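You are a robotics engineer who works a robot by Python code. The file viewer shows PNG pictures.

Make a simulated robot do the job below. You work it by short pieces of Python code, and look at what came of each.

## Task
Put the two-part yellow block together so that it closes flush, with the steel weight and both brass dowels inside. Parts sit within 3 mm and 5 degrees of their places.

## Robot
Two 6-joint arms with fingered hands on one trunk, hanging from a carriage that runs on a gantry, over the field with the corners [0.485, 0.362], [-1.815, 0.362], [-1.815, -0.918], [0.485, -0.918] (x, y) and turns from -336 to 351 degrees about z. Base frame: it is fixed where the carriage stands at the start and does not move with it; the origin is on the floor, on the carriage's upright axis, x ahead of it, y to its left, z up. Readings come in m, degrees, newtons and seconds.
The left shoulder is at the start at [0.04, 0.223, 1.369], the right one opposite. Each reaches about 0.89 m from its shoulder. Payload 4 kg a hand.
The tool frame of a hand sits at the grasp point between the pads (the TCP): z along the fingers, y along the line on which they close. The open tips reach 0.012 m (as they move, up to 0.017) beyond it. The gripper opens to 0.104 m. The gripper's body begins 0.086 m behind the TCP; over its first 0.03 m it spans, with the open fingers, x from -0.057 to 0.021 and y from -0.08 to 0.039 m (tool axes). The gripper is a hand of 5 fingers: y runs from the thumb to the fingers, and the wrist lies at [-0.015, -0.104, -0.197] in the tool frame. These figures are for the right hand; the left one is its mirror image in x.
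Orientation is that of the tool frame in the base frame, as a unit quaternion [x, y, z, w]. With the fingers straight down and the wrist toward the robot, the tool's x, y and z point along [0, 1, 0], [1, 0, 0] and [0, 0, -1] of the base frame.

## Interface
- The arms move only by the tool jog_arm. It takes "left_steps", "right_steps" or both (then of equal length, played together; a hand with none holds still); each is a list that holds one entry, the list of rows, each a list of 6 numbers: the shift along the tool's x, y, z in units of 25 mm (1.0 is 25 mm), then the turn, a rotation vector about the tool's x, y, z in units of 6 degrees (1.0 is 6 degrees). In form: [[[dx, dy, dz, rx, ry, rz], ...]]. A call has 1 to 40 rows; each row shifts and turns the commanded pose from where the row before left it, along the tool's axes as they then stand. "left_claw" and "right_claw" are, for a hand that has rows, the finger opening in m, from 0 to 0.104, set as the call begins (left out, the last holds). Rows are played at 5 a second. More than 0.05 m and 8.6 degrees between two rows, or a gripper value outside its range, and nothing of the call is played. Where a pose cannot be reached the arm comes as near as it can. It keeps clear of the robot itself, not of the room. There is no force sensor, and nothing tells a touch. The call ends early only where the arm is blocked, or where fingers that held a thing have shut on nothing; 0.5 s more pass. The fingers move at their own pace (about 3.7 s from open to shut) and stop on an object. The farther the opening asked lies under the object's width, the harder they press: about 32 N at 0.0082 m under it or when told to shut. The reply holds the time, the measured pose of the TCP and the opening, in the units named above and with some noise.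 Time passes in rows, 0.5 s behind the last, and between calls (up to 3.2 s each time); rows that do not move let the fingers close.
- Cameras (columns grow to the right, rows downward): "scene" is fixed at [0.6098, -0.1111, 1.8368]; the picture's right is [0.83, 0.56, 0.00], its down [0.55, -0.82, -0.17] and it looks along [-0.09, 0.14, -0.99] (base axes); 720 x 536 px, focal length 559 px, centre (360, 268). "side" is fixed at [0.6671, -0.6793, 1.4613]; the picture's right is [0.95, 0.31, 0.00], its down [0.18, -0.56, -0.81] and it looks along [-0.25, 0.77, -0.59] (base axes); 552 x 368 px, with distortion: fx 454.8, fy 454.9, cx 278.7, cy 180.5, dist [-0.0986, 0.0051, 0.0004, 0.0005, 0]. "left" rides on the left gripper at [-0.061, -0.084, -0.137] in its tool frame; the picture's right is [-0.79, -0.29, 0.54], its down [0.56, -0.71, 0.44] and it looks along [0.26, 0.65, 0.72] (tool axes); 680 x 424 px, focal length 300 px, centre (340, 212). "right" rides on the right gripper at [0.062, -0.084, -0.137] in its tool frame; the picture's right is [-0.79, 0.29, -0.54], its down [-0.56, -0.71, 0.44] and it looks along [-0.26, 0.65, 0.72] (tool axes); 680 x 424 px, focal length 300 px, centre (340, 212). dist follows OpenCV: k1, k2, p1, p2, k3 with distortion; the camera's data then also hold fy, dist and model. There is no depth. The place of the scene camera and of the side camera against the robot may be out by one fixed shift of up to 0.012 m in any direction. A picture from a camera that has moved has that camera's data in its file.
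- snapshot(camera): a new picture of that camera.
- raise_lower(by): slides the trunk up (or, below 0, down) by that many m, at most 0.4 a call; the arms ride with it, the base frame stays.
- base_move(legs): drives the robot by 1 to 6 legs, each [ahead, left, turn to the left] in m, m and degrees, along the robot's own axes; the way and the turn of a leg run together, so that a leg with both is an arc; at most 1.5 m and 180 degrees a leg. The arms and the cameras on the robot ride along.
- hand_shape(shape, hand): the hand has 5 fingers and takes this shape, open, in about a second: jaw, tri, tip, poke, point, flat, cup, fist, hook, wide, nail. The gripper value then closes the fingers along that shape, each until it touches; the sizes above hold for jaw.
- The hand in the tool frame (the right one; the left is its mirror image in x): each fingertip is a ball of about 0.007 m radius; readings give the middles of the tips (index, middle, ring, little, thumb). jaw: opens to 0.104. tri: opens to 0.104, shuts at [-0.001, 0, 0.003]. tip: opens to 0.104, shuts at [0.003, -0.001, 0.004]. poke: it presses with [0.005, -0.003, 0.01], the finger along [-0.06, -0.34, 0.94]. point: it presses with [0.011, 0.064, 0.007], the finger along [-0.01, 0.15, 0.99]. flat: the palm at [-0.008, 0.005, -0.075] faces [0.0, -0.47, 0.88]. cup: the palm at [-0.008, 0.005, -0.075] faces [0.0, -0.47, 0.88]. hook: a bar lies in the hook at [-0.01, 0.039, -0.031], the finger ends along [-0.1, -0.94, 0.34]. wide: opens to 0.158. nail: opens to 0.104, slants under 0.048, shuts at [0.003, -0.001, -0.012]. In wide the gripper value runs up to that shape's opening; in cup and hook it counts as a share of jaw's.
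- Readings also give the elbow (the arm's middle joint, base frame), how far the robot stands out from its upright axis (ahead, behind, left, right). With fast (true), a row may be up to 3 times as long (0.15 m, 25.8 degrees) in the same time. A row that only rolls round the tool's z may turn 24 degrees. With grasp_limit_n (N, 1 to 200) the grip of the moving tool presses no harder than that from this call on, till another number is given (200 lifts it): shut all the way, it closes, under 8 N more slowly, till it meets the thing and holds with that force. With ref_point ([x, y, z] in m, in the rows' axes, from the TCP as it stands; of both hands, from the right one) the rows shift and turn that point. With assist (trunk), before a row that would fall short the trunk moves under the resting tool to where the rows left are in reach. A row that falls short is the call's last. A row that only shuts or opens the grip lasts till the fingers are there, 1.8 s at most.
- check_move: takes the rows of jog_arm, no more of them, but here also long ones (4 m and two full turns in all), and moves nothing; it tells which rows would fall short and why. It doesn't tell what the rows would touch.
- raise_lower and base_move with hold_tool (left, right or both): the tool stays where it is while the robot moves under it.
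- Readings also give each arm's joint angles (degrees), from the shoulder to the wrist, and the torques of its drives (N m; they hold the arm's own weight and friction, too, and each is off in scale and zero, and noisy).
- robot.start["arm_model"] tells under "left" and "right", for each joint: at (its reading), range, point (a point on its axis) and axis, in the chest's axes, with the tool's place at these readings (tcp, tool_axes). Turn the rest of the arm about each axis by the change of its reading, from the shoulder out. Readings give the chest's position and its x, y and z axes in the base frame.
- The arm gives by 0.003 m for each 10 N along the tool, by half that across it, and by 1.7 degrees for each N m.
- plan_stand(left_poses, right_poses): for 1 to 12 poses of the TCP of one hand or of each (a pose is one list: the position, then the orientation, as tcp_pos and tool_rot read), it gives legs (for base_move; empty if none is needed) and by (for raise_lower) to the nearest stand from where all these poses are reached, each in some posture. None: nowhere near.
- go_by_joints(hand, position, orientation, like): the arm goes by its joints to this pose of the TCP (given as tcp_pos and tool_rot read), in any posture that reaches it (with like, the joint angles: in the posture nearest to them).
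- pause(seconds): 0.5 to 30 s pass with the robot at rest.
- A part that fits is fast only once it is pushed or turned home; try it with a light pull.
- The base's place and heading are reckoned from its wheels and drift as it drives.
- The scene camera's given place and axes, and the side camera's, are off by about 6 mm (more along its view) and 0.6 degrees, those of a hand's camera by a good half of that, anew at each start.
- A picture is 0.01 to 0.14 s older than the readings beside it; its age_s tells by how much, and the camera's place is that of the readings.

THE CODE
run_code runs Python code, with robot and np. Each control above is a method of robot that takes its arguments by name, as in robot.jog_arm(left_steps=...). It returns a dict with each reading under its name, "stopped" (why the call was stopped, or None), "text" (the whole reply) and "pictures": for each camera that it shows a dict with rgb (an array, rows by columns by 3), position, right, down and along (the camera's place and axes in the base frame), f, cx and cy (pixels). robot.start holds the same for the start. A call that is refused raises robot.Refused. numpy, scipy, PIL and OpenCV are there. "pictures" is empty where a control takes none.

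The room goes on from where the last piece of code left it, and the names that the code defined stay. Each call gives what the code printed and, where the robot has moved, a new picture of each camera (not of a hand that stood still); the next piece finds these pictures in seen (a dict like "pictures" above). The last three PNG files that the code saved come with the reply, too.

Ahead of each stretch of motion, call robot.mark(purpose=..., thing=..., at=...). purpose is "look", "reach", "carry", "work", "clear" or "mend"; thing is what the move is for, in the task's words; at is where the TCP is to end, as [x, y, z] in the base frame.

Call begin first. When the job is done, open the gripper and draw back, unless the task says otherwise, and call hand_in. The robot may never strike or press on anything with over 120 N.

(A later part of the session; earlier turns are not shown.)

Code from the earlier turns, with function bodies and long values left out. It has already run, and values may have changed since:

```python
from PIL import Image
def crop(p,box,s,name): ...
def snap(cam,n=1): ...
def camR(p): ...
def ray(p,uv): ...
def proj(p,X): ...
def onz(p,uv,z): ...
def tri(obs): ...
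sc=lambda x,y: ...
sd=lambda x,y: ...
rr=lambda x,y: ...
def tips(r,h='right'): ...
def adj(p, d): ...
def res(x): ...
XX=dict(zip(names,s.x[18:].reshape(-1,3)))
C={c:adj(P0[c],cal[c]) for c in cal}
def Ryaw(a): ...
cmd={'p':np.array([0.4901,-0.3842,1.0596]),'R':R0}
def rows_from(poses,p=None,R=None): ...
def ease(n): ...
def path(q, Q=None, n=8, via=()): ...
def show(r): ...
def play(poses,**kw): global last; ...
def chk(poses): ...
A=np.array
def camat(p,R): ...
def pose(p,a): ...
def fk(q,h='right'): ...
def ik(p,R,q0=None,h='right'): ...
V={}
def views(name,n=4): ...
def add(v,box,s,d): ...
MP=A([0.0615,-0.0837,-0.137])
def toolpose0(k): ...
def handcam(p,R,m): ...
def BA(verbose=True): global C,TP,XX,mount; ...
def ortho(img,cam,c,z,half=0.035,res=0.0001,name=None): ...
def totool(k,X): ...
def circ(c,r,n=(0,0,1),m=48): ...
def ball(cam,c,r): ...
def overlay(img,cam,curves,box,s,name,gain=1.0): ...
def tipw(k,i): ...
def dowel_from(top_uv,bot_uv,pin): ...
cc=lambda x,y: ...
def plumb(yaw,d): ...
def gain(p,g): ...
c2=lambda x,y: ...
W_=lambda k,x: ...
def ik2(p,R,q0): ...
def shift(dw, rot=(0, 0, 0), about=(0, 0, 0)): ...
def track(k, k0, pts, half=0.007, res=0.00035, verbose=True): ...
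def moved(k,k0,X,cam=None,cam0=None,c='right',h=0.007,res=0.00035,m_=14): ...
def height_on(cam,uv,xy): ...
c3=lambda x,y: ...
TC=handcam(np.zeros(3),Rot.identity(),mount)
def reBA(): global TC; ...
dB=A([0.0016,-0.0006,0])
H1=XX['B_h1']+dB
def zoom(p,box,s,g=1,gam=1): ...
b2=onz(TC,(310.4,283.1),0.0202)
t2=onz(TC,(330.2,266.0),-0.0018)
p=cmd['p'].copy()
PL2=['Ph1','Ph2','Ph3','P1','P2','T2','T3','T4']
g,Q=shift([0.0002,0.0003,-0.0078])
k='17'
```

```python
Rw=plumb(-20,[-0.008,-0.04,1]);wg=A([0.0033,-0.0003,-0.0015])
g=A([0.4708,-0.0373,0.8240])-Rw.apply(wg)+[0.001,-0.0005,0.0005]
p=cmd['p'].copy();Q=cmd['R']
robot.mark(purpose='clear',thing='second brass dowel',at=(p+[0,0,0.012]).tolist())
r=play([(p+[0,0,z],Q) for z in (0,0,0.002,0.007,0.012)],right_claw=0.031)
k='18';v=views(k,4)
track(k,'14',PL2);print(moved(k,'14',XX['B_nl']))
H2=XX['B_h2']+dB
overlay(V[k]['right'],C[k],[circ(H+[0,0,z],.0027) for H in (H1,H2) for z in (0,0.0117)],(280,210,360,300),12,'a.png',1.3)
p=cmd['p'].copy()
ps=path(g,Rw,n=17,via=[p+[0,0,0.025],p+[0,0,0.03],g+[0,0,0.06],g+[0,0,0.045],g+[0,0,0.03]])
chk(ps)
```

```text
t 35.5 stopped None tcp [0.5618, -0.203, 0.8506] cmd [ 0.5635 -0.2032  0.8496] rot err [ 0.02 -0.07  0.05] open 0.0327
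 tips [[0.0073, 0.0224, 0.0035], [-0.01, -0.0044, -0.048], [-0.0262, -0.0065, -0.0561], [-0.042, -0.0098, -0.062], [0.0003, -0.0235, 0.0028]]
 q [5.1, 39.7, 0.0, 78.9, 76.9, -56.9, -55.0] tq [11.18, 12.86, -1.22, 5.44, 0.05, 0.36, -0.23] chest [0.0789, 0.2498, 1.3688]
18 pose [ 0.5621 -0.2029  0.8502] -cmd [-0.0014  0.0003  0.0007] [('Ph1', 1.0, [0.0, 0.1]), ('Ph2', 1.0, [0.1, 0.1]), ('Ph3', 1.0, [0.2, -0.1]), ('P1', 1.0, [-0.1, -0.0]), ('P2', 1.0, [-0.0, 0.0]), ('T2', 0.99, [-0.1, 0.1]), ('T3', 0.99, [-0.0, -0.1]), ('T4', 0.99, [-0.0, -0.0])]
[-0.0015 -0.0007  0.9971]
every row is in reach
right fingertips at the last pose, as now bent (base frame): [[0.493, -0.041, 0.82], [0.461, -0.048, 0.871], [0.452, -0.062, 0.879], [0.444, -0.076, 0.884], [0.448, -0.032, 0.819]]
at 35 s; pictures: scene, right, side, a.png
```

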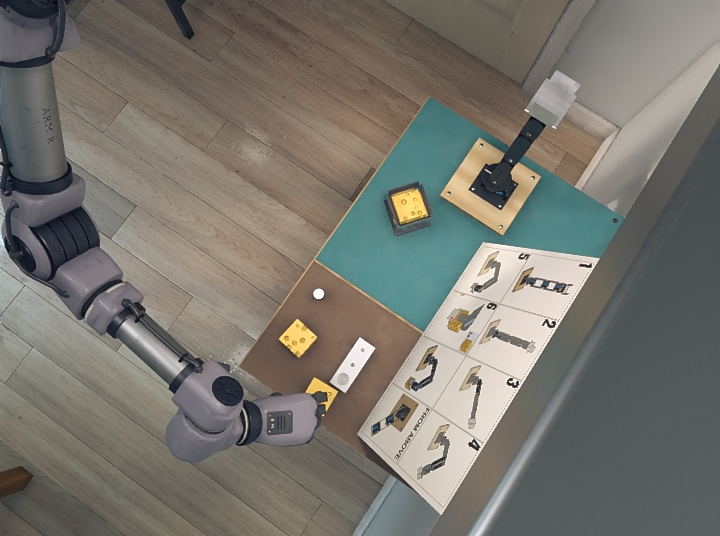

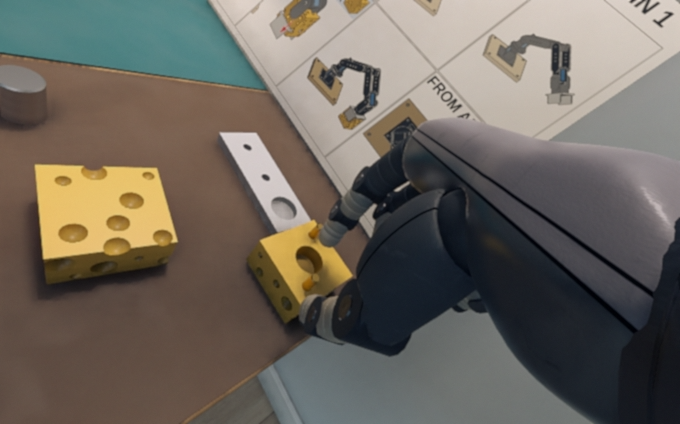

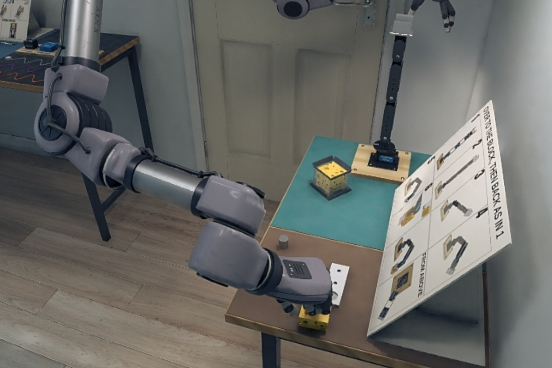

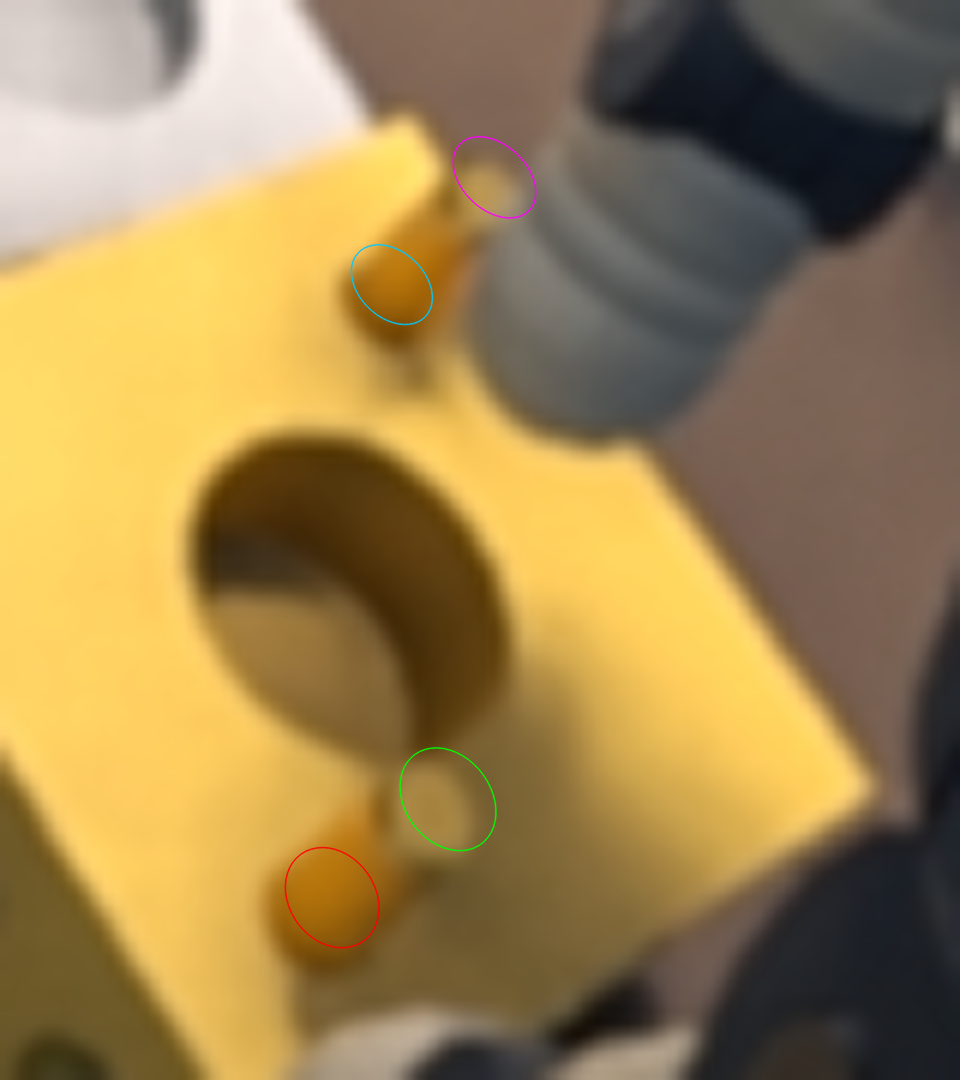

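```python
robot.mark(purpose='reach',thing='steel weight',at=g.tolist())
r=play(ps)
k='19';v=views(k,6)
TP[k]=toolpose0(k);C[k]=handcam(*TP[k],mount)
overlay(V[k]['right'],C[k],[circ(A([0.4708,-0.0373,0.8238])-[0,0,z],.0095) for z in (0,0.023)],(270,220,370,320),10,'a.png',1.6)
for n in ['B_nl','B_fr','B_nr','B_c']: print(n,moved(k,'0',XX[n],c='scene',h=0.012 if n=='B_c' else .006),moved(k,'0',XX[n],c='side',h=0.012 if n=='B_c' else .006))
crop(gain(v['side'],1.1),(290,265,360,335),14,'c.png')
```

```text
t 39.4 stopped None tcp [0.4724, -0.0379, 0.8221] cmd [ 0.471 -0.041  0.823] rot err [ 0.12 -0.16  0.04] open 0.0327
 tips [[0.0073, 0.0224, 0.0035], [-0.01, -0.0044, -0.048], [-0.0262, -0.0065, -0.0561], [-0.042, -0.0098, -0.062], [0.0003, -0.0235, 0.0028]]
 q [-16.2, -3.6, 0.0, 106.2, -17.9, -53.3, 24.0] tq [4.92, 0.84, -1.24, 8.12, -1.02, 0.66, -0.23] chest [0.079, 0.2498, 1.3688]
B_nl [ 0.0005 -0.0016  0.9912] [ 0.0004 -0.0011  0.9924]
B_fr [-0.0002 -0.0019  0.9857] [ 0.0001 -0.0018  0.9875]
B_nr [-0.0003 -0.0013  0.9788] [-0.0003 -0.0013  0.9888]
B_c [ 0.0001 -0.0015  0.9689] [ 0.0002 -0.0016  0.9817]
at 39 s; pictures: scene, right, side, a.png, c.png
```

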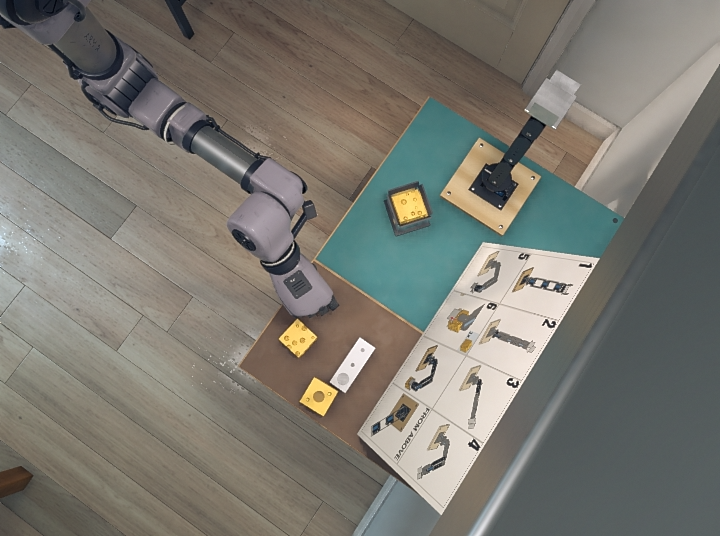

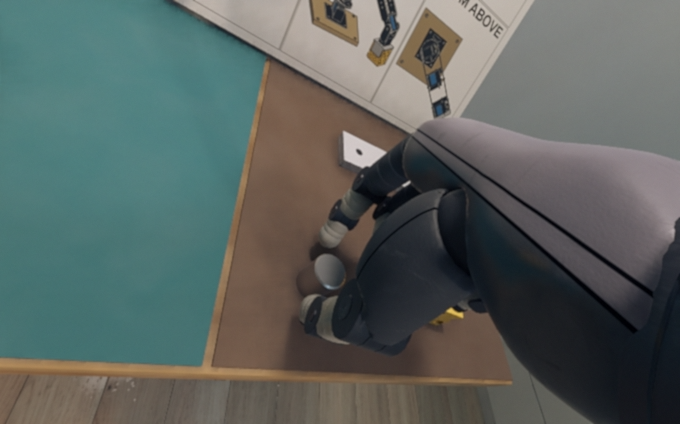

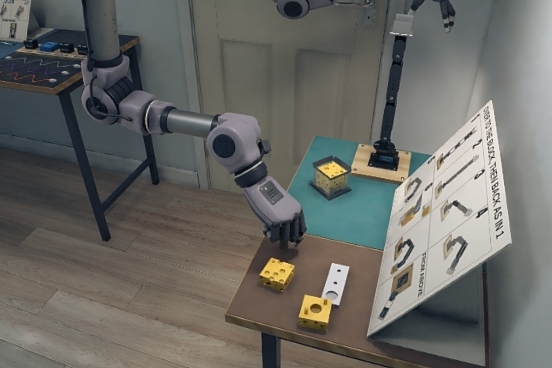

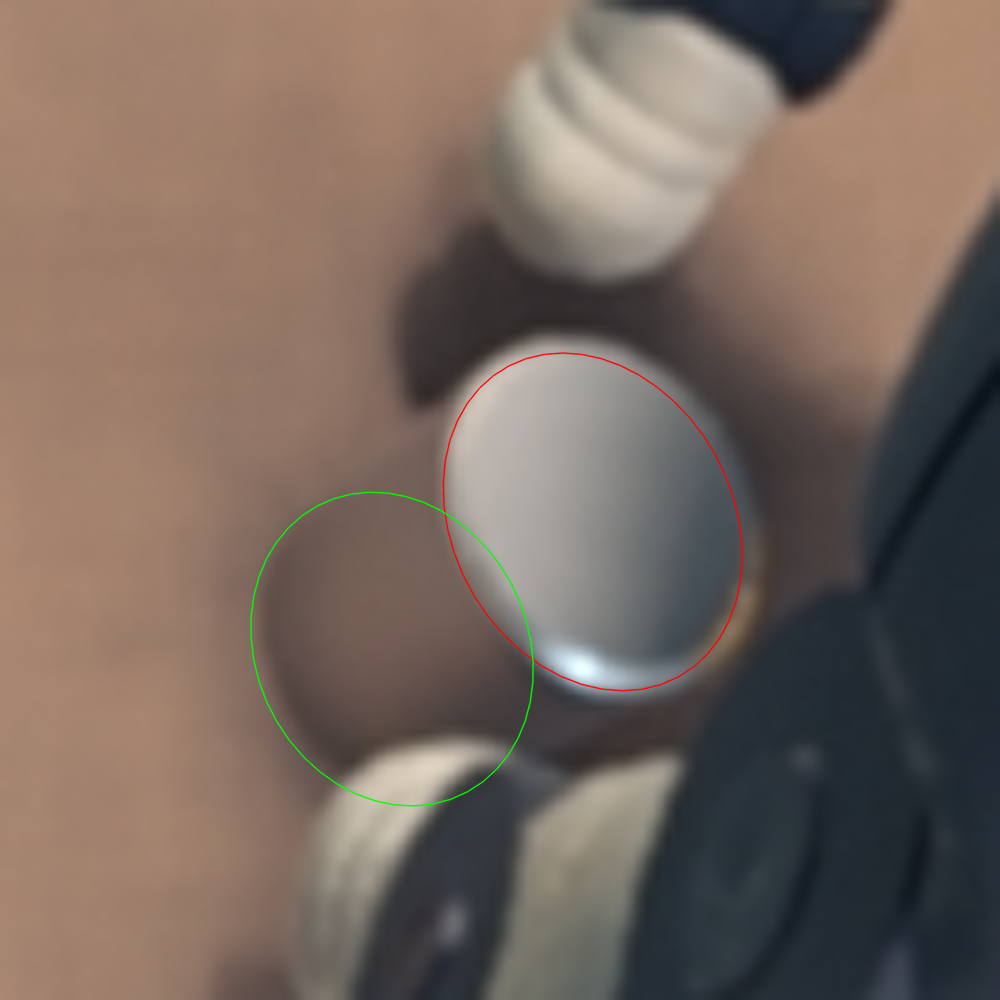

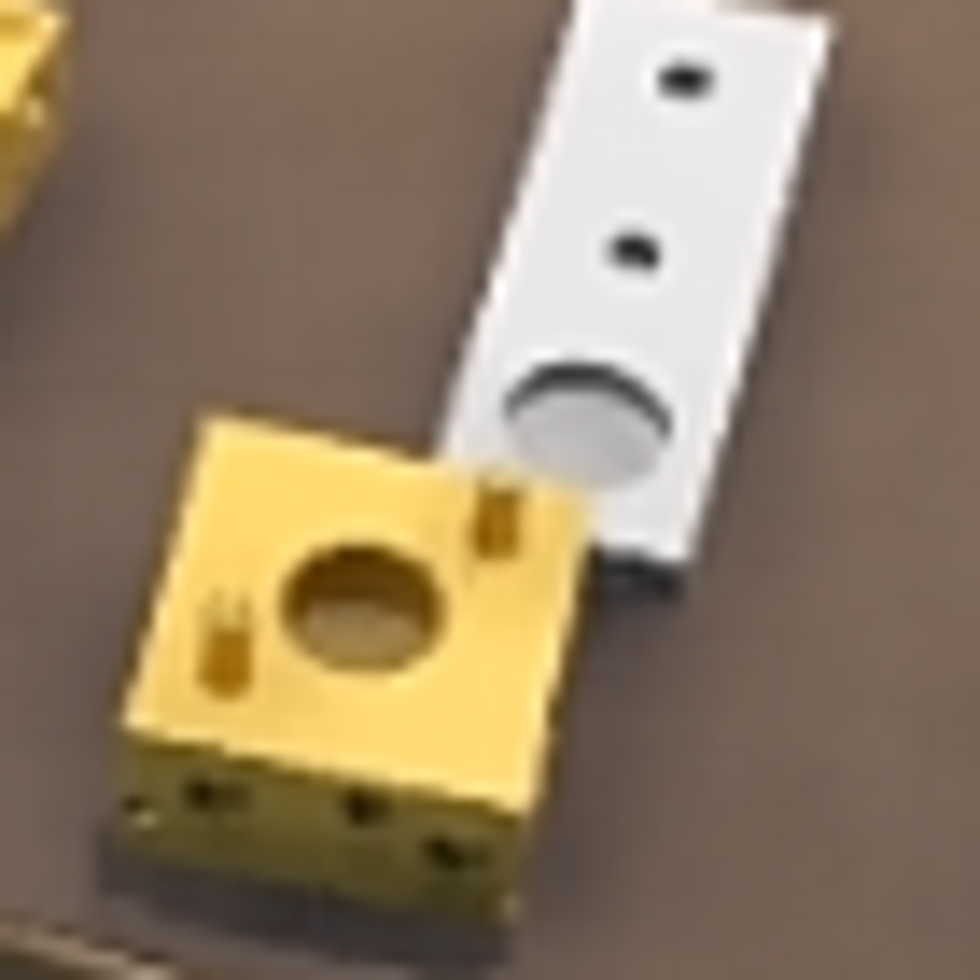

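```python
Wt=onz(C[k],(330.0,271.7),0.8237);wt=totool(k,Wt);print(TP[k][0],Wt,wt)
d=wt-wg;print(d)
assert np.abs(d).max()<0.004
g=cmd['p']+Rw.apply(d*[0.75,0.75,1])
r=play([((cmd['p']+g)/2,Rw)]+[(g,Rw)]*6,right_claw=0.0,grasp_limit_n=7.5)
k='20';v=views(k,6)
TP[k]=toolpose0(k);C[k]=handcam(*TP[k],mount);print(TP[k][0])
overlay(V[k]['right'],C[k],[circ(Wt-[0,0,z],.0097) for z in (0,0.0225)],(270,220,370,320),10,'a.png',1.6)
```

```text
[ 0.4716 -0.0389  0.8225] [ 0.4709 -0.0376  0.8237] [ 0.001  -0.0011 -0.0012]
[-0.0023 -0.0008  0.0003]
t 41.7 stopped None tcp [0.47, -0.0395, 0.8235] cmd [ 0.4699 -0.0424  0.8227] rot err [ 0.12 -0.16  0.04] open 0.0103
 tips [[0.0059, 0.0116, 0.0055], [-0.0102, -0.0021, -0.0577], [-0.0268, -0.0047, -0.0651], [-0.0435, -0.0084, -0.0703], [-0.001, -0.017, 0.0031]]
 q [-16.4, -3.2, 0.0, 106.3, -17.6, -53.2, 24.1] tq [4.28, 1.35, -0.97, 7.25, -0.86, 0.31, -0.26] chest [0.0791, 0.2498, 1.3688]
[ 0.4698 -0.0402  0.8229]
at 42 s; pictures: scene, right, side, a.png
```

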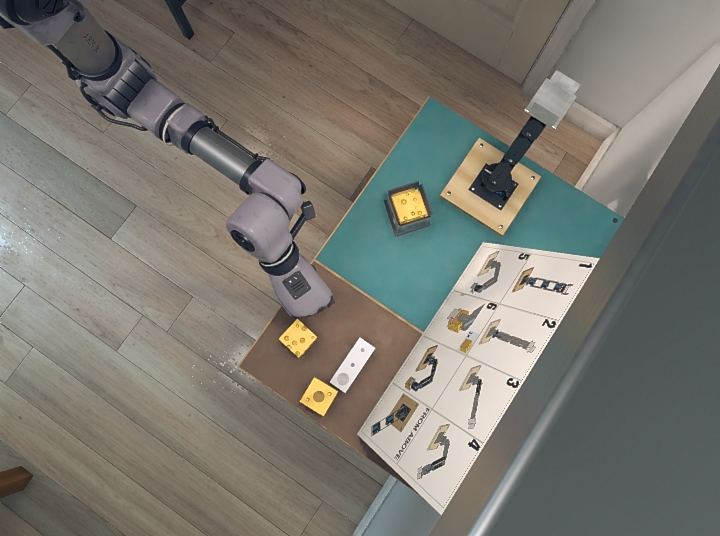

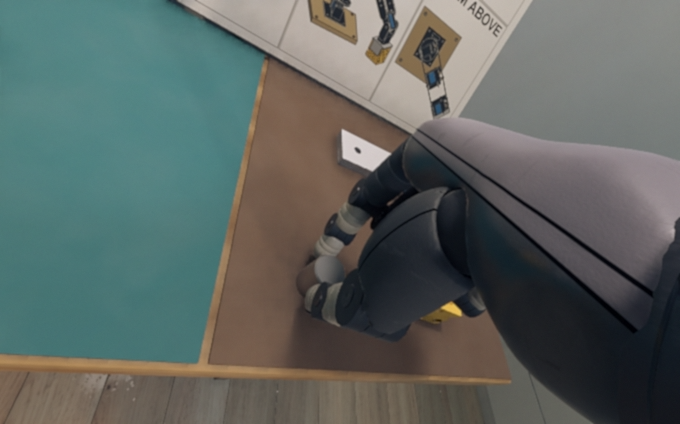

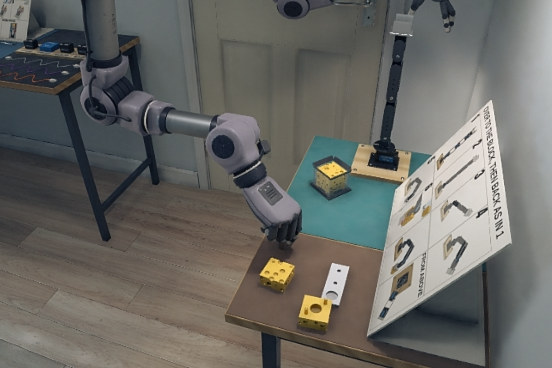

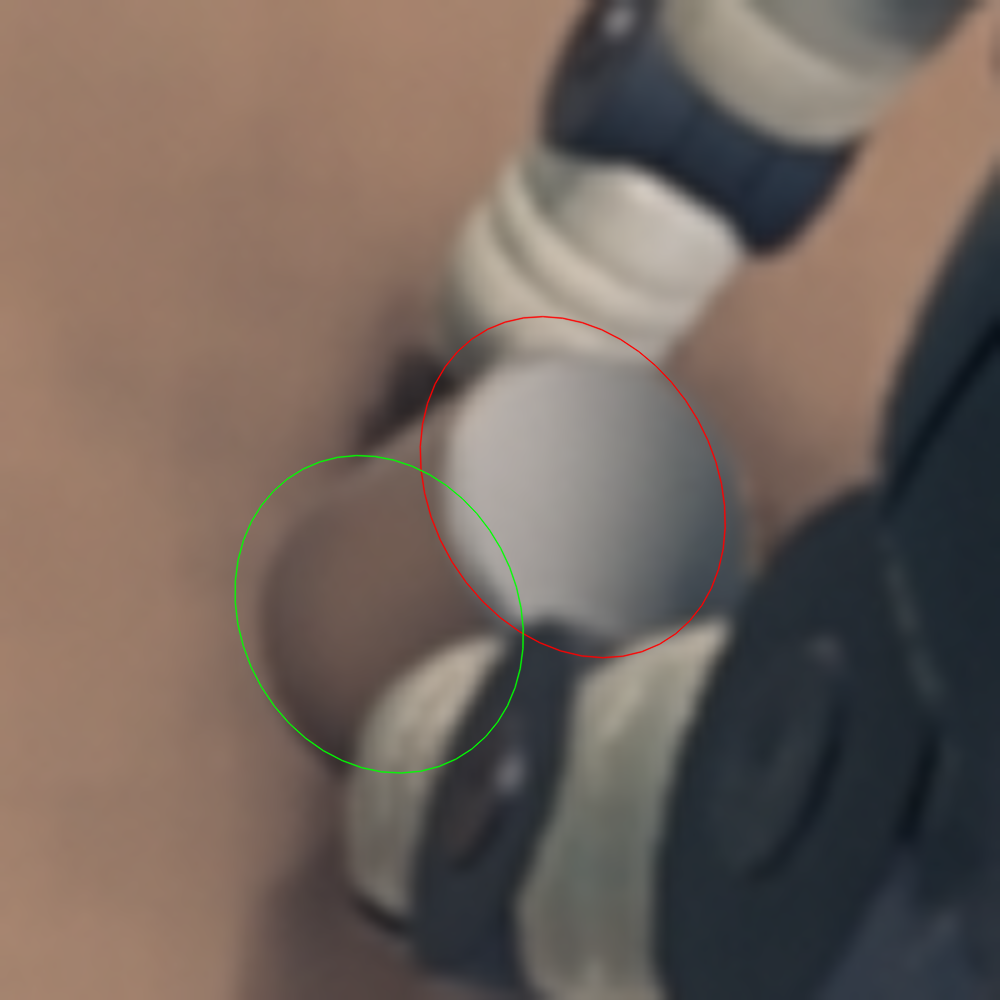

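```python
wt=totool(k,onz(C[k],(329.6,271.6),0.8237));wb=wt+TP[k][1].inv().apply([0,0,-0.0232]);print(wt,wb)
BC=XX['B_c']+[0.0001,-0.0015,0];BC[2]=0.8245
g=BC+[0,0,0.005]-Rw.apply(wb)+[0.0005,-0.001,0]
robot.mark(purpose='carry',thing='steel weight',at=(g-[0,0,0.013]).tolist())
p=cmd['p'].copy()
ps=path(g,Rw,n=17,via=[p+[0,0,0.04],p+[0,0,0.06],g+[0,0,0.04],g+[0,0,0.03],g+[0,0,0.018]])
print(A([q+Q.apply(wb) for q,Q in ps]))
r=play(ps)
k='21';v=views(k,8)
track(k,'6',['Ph1','Ph2','Ph3','P1','P2','T2'])
print('world top',W_(k,wt),'bot',W_(k,wb),'hole',BC)
overlay(V[k]['right'],TC,[circ(wt,.0097,wb-wt),circ(wb,.0094,wb-wt),totool(k,circ(BC,.0099))],(270,230,360,320),11,'a.png',1.4)
```

```text
[ 0.0011 -0.001  -0.0009] [ 0.001  -0.0018  0.0223]
[[ 0.4695 -0.0411  0.8066]
 [ 0.47   -0.0417  0.8149]
 [ 0.4719 -0.0444  0.8242]
 [ 0.4768 -0.0511  0.8336]
 [ 0.4855 -0.0631  0.8423]
 [ 0.4984 -0.0808  0.8495]
 [ 0.5142 -0.1026  0.8548]
 [ 0.531  -0.1257  0.8578]
 [ 0.5464 -0.1469  0.8586]
 [ 0.5587 -0.1638  0.8574]
 [ 0.5672 -0.1754  0.8545]
 [ 0.5721 -0.1822  0.8504]
 [ 0.5744 -0.1853  0.8457]
 [ 0.5752 -0.1865  0.8408]
 [ 0.5754 -0.1868  0.8363]
 [ 0.5755 -0.1868  0.8324]
 [ 0.5755 -0.1868  0.8295]]
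t 45.5 stopped None tcp [0.574, -0.1858, 0.8514] cmd [ 0.5759 -0.1882  0.8519] rot err [ 0.09 -0.32 -0.06] open 0.011
 tips [[0.0059, 0.0116, 0.0055], [-0.0097, -0.0014, -0.0592], [-0.0278, -0.004, -0.066], [-0.0429, -0.0071, -0.0717], [0.001, -0.0169, 0.0031]]
 q [0.8, 20.6, 0.0, 91.1, 5.3, -55.2, 25.0] tq [10.31, 7.93, -1.02, 7.68, -1.17, 0.85, -0.13] chest [0.0789, 0.2499, 1.3688]
skip T2 0.5486353039741516
21 pose [ 0.5743 -0.1855  0.8533] -cmd [-0.0017  0.0027  0.0014] [('Ph1', 0.97, [0.4, 0.7]), ('Ph2', 0.98, [0.1, 0.4]), ('Ph3', 0.93, [-0.0, -0.1]), ('P1', 0.99, [-0.5, -0.5]), ('P2', 1.0, [-0.0, -0.1])]
world top [ 0.5737 -0.1841  0.8541] bot [ 0.5737 -0.1841  0.8309] hole [ 0.575  -0.1858  0.8245]
at 46 s; pictures: scene, right, side, a.png
```

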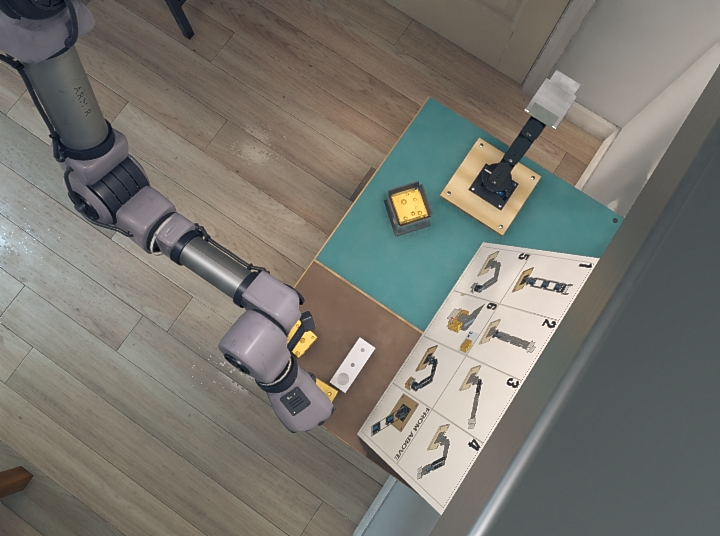

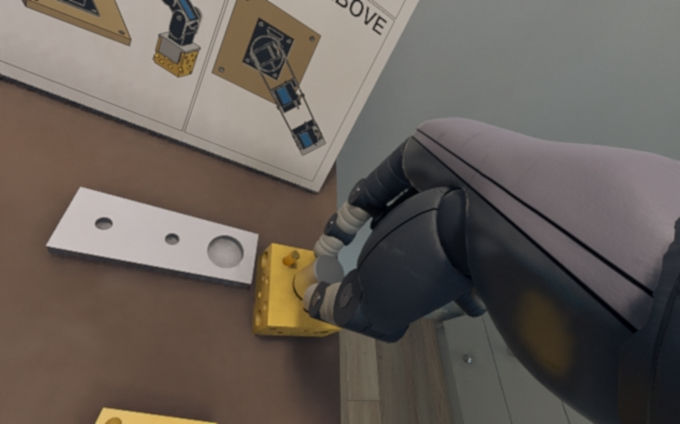

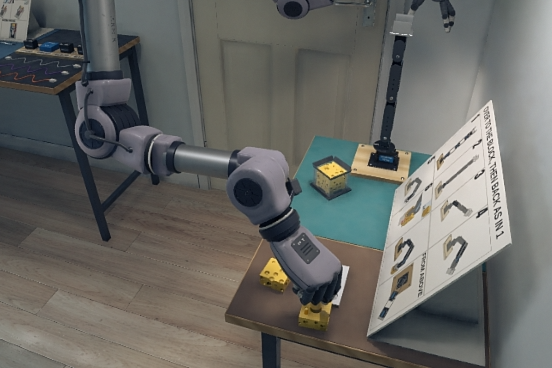

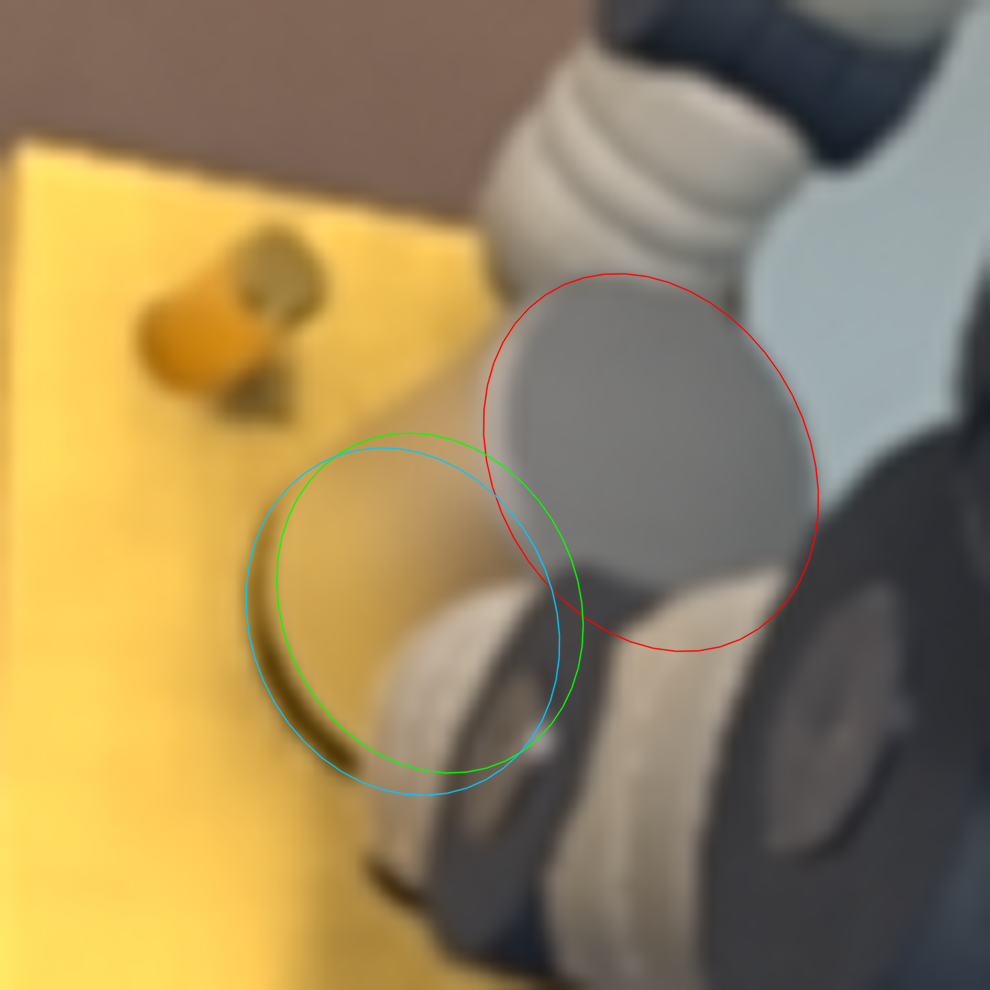

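```python
crop(gain(v['right'],1.1),(40,170,345,345),4,'a.png')
overlay(V[k]['side'],C['side'],[W_(k,circ(wt,.0097,wb-wt)),W_(k,circ(wb,.0094,wb-wt)),circ(BC,.0099)],(297,287,332,322),28,'b.png',1.4)
print(toolpose0(k)[0],V[k]['right']['position']-TP[k][1].apply(MP))
```

```text
[ 0.5746 -0.1865  0.8517] [ 0.5742 -0.1863  0.8522]
at 46 s; pictures: a.png, b.png
```

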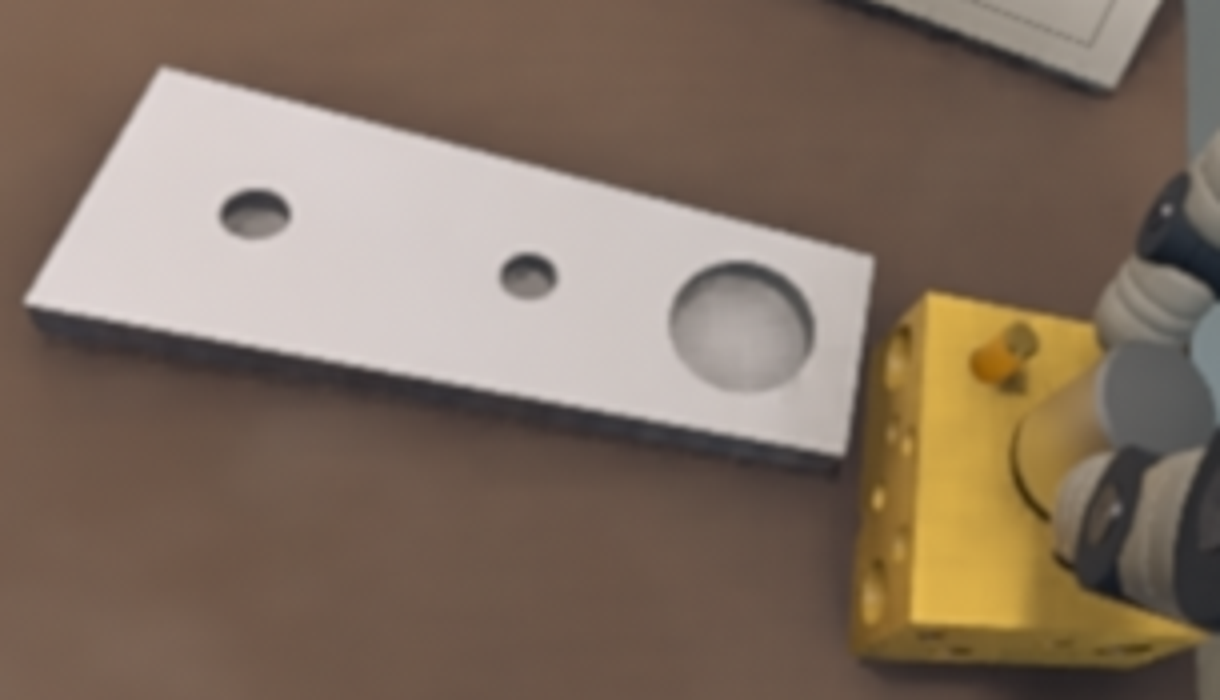

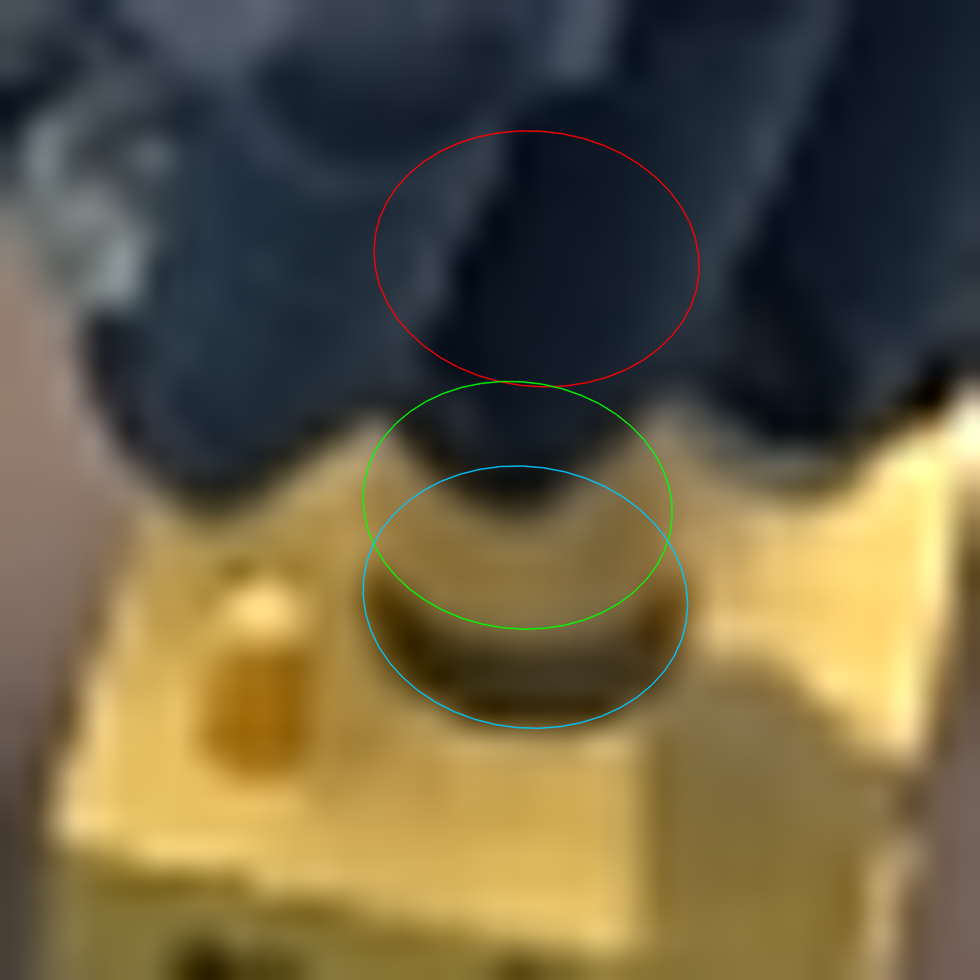

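```python
add('21',(40,170),4,dict(P1=(22,303),P2=(162,65),P3=(876,257),P4=(844,457),Ph1=(256.5,214),Ph2=(529,276),Ph3=(743,326),Bd=(1113,90)))
add('19',(0,0),1,dict(W=(330.0,271.7)))
reBA()
BC=XX['B_c']+[0.0001,-0.0015,0];print('pocket',BC,XX['W'])
uvb=proj(TC,wb)[0];print(uvb)
print('model',W_(k,wt),W_(k,wb))
print(tri([(C[k],A([270+427/11,230+603/11])),(C['side'],A([297+533/28,287+524/28]))]))
for n,uv in [('B_fl',(929,290)),('B_nl',(911,622))]: print(n,onz(C[k],(40+uv[0]/4,170+uv[1]/4),XX[n][2])-XX[n])
overlay(V[k]['right'],TC,[circ(wt,.0097,wb-wt),circ(wb,.0094,wb-wt),totool(k,circ(BC,.0099))],(270,230,360,320),11,'a.png',1.4)
```

```text
cost 83.33038944259768 n 228 mount [-0.0052  0.0007  0.0009  0.0037 -0.002   0.0027] sd [0.0004 0.0004 0.0005 0.0019 0.0018 0.0017]
0 [ 0.4906 -0.3836  1.0594] [ 0.0006  0.0007 -0.0002 -0.0004 -0.0002  0.0006]
1 [ 0.57   -0.1342  1.0603] [ 0.0001 -0.      0.0001 -0.0005 -0.0004  0.0012]
12 [ 0.4692 -0.0744  0.8214] [-0.0001  0.0001 -0.0001 -0.0001 -0.      0.0001]
19 [ 0.4717 -0.0391  0.8226] [ 0.0001 -0.0001  0.0001  0.      0.      0.    ]
2 [ 0.6045 -0.1424  0.9187] [ 0.0002 -0.0001 -0.0007  0.0001  0.0002 -0.0007]
21 [ 0.5746 -0.1859  0.8524] [ 0.      0.0006  0.0007  0.0004 -0.0006  0.0019]
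3 [ 0.6249 -0.1444  0.8413] [ 0.0001  0.0002  0.0003  0.0001  0.0004 -0.0014]
4 [ 0.6235 -0.1433  0.821 ] [-0.0003 -0.0006  0.0001  0.0002  0.0001 -0.0003]
6 [ 0.588  -0.1713  0.8503] [ 0.0001 -0.     -0.0005  0.0002 -0.0001 -0.0007]
big 0 B_nr [-0.6963  0.2794]
big side D2b [ 0.4239 -0.6871]
big 1 B_nr [ 0.7924 -0.0434]
0 right 0 [0.4366 0.7905]
0 right 1 [-0.9895  0.8756]
0 right 4 [ 1.3613 -2.2559]
0 scene 0 [-0.3868  0.0038]
0 side 3 [-0.1642  0.5342]
0 side 2 [ 0.3706 -1.125 ]
2 right 0 [0.0996 1.763 ]
2 side 4 [-0.4616 -0.8802]
3 right 0 [-0.1202  0.1137]
3 side 4 [-0.1942 -1.1534]
pocket [ 0.5747 -0.186   0.8246] [ 0.4705 -0.0372  0.8247]
[309.5411 284.3468]
model [ 0.5741 -0.1845  0.8533] [ 0.5741 -0.1845  0.8301]
(array([ 0.5743, -0.1844,  0.8293]), [array([-0.1, -0.4]), array([-0.1,  0. ])])
B_fl [ 0.0005 -0.0025  0.    ]
B_nl [ 0.0006 -0.0017  0.    ]
at 46 s; pictures: a.png
```

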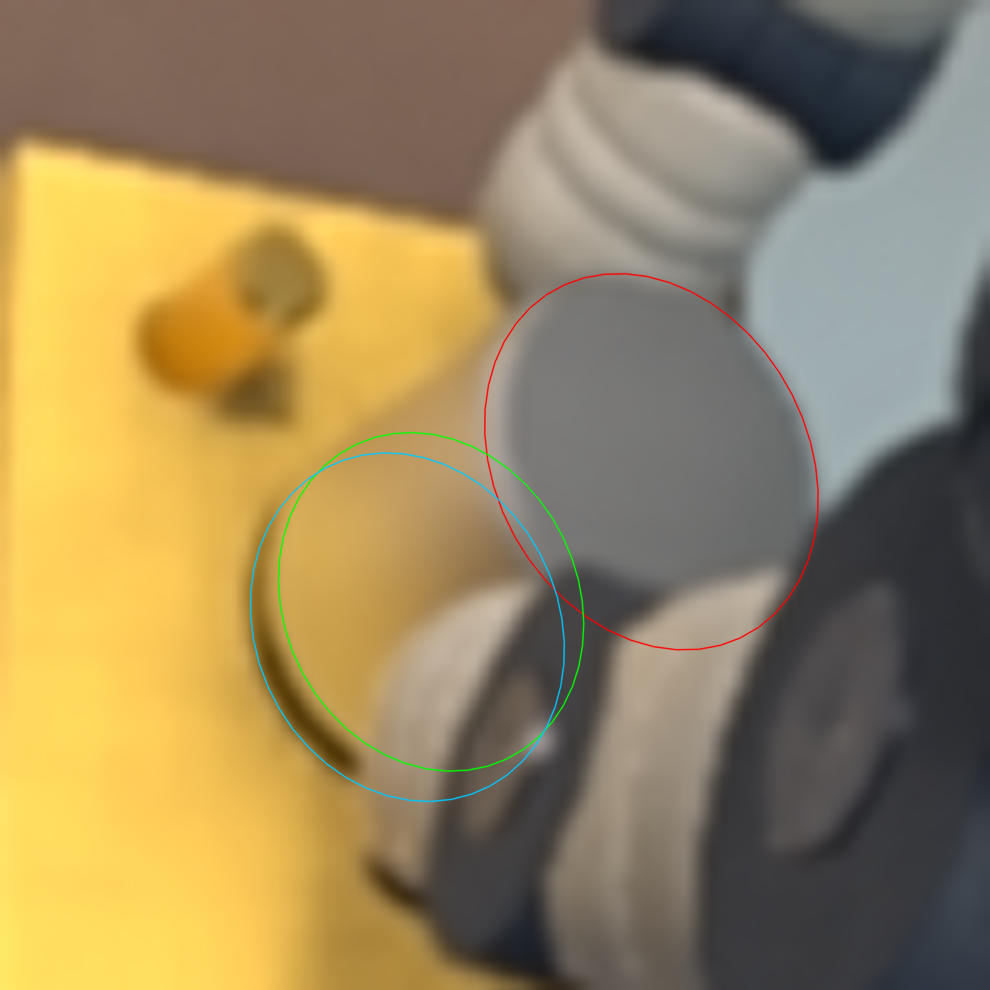

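```python
BC=A([0.5749,-0.1859,0.8246]);wb=totool('21',[0.5743,-0.1846,0.8296]);wt=totool('21',[0.5743,-0.1847,0.8528])
g,Q=shift([0.0003,-0.0011,-0.0038])
r=play(path(g,Q,n=3))
k='22';v=views(k,8)
PL3=['Ph1','Ph2','Ph3','P1','P2','P3','P4','Bd']
track(k,'21',PL3);print(moved(k,'21',XX['B_nl']),moved(k,'21',XX['B_fl']))
print('world top',W_(k,wt),'bot',W_(k,wb),'hole',BC)
overlay(V[k]['right'],TC,[circ(wt,.0097,wb-wt),circ(wb,.0094,wb-wt),totool(k,circ(BC,.0099))],(270,230,360,320),11,'a.png',1.4)
overlay(V[k]['side'],C['side'],[W_(k,circ(wt,.0097,wb-wt)),W_(k,circ(wb,.0094,wb-wt)),circ(BC,.0099)],(297,287,332,322),28,'b.png',1.4)
```

```text
t 46.3 stopped None tcp [0.5762, -0.1887, 0.8499] cmd [ 0.5762 -0.1893  0.8481] rot err [ 0.09 -0.32 -0.06] open 0.011
 tips [[0.0059, 0.0116, 0.0055], [-0.0097, -0.0014, -0.0592], [-0.0278, -0.004, -0.066], [-0.0429, -0.0071, -0.0717], [0.001, -0.0169, 0.0031]]
 q [1.0, 20.6, 0.0, 90.2, 5.4, -54.5, 24.8] tq [10.08, 8.06, -0.97, 7.53, -1.16, 0.81, -0.14] chest [0.0789, 0.2498, 1.3688]
22 pose [ 0.5753 -0.1875  0.8491] -cmd [-0.001   0.0018  0.001 ] [('Ph1', 0.99, [0.1, 0.0]), ('Ph2', 1.0, [0.1, -0.0]), ('Ph3', 0.99, [-0.0, -0.0]), ('P1', 1.0, [-0.1, 0.0]), ('P2', 1.0, [-0.0, -0.0]), ('P3', 1.0, [-0.0, -0.1]), ('P4', 1.0, [0.0, 0.0]), ('Bd', 1.0, [-0.1, 0.0])]
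[ 0.     -0.0001  0.9961] [-0.0001 -0.0001  0.9919]
world top [ 0.5749 -0.1863  0.8495] bot [ 0.5749 -0.1862  0.8263] hole [ 0.5749 -0.1859  0.8246]
at 46 s; pictures: scene, right, side, a.png, b.png
```

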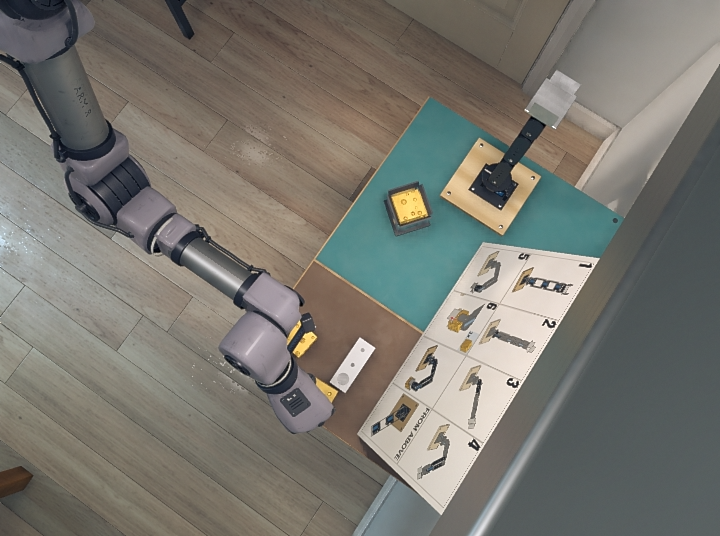

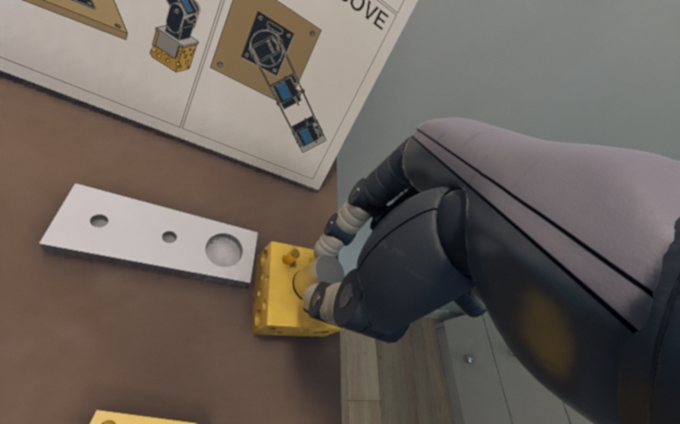

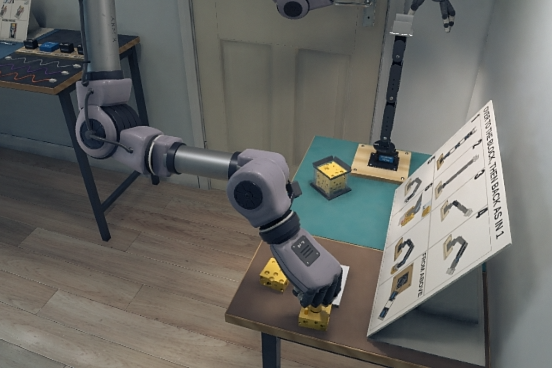

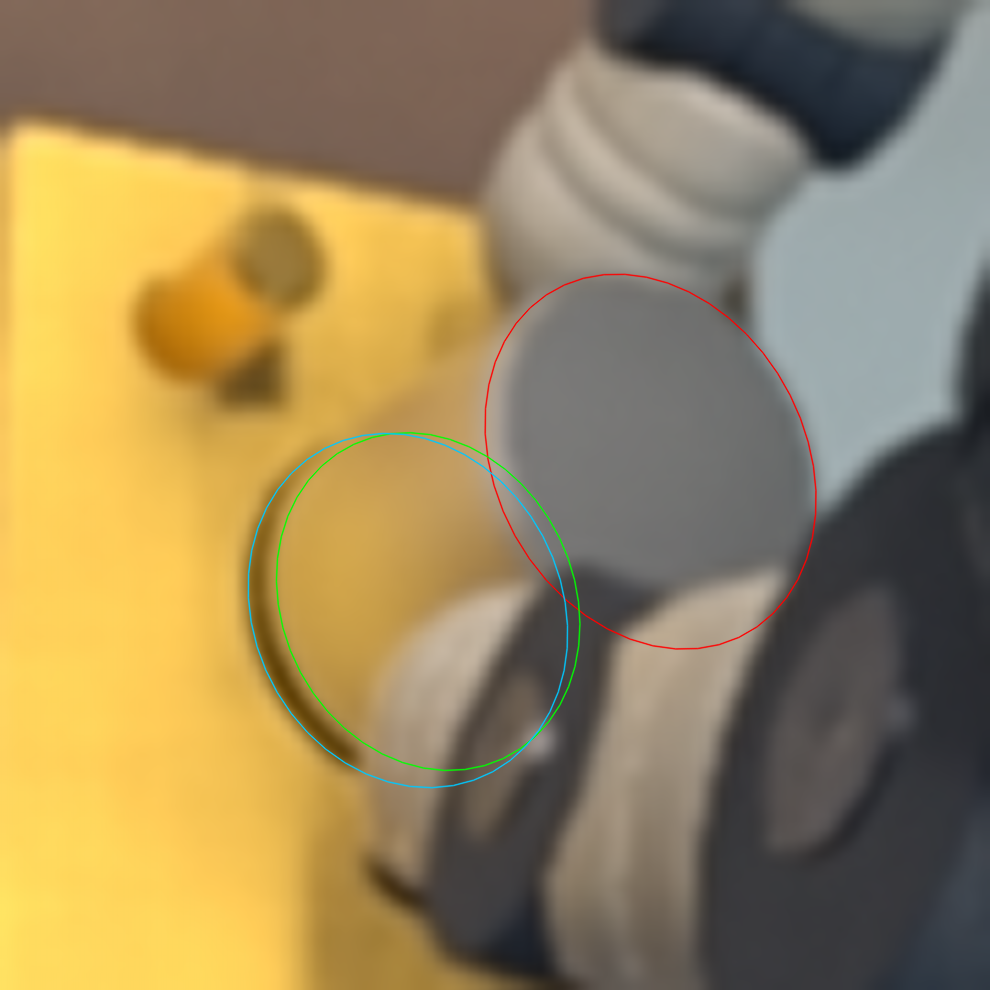

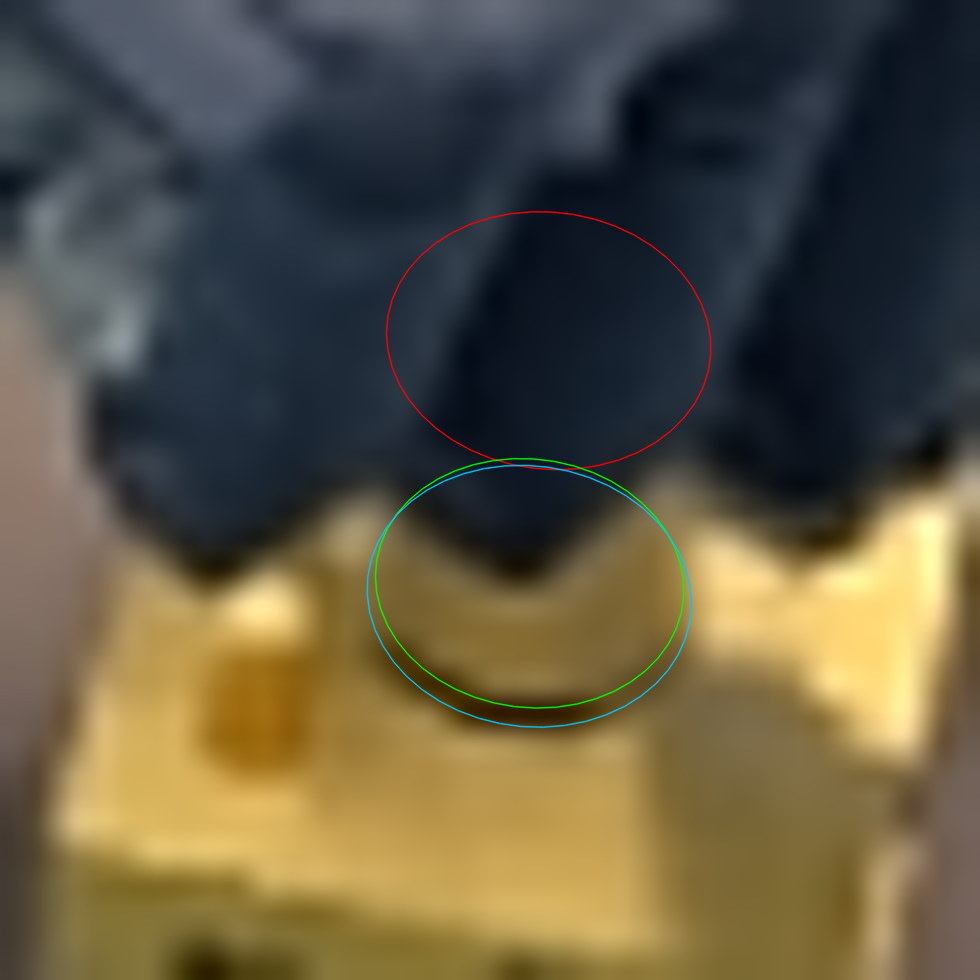

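```python
robot.mark(purpose='work',thing='steel weight',at=(cmd['p']+[0,0,-0.0105]).tolist())
g,Q=shift([-0.0001,0.0002,-0.005])
r=play(path(g,Q,n=4))
k='23';v=views(k,4)
track(k,'21',PL3);print(moved(k,'21',XX['B_nl']),moved(k,'21',XX['B_fl']))
print('world top',W_(k,wt),'bot',W_(k,wb),'hole',BC)
overlay(V[k]['right'],TC,[circ(wt,.0097,wb-wt),circ(wb,.0094,wb-wt),totool(k,circ(BC,.0099))],(270,230,360,320),11,'a.png',1.4)
```

```text
t 47.4 stopped None tcp [0.5741, -0.1872, 0.8422] cmd [ 0.5761 -0.1891  0.8431] rot err [ 0.09 -0.32 -0.06] open 0.0104
 tips [[0.0059, 0.0116, 0.0055], [-0.0097, -0.0014, -0.0592], [-0.0278, -0.004, -0.066], [-0.0429, -0.0071, -0.0717], [0.0001, -0.0166, 0.0028]]
 q [1.0, 20.2, 0.0, 89.1, 5.1, -53.4, 24.7] tq [11.11, 7.9, -1.13, 7.46, -1.13, 0.84, -0.18] chest [0.0789, 0.2499, 1.3688]
23 pose [ 0.5748 -0.1871  0.8427] -cmd [-0.0013  0.002  -0.0004] [('Ph1', 0.99, [0.1, -0.1]), ('Ph2', 1.0, [0.0, -0.0]), ('Ph3', 0.99, [0.0, -0.0]), ('P1', 1.0, [-0.0, 0.1]), ('P2', 1.0, [-0.1, 0.0]), ('P3', 1.0, [-0.1, -0.1]), ('P4', 0.99, [0.1, 0.0]), ('Bd', 0.99, [-0.0, 0.0])]
[-0.0005  0.0003  0.9904] [-0.0004  0.      0.9929]
world top [ 0.5745 -0.186   0.8431] bot [ 0.5745 -0.1859  0.8199] hole [ 0.5749 -0.1859  0.8246]
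at 47 s; pictures: scene, right, side, a.png
```

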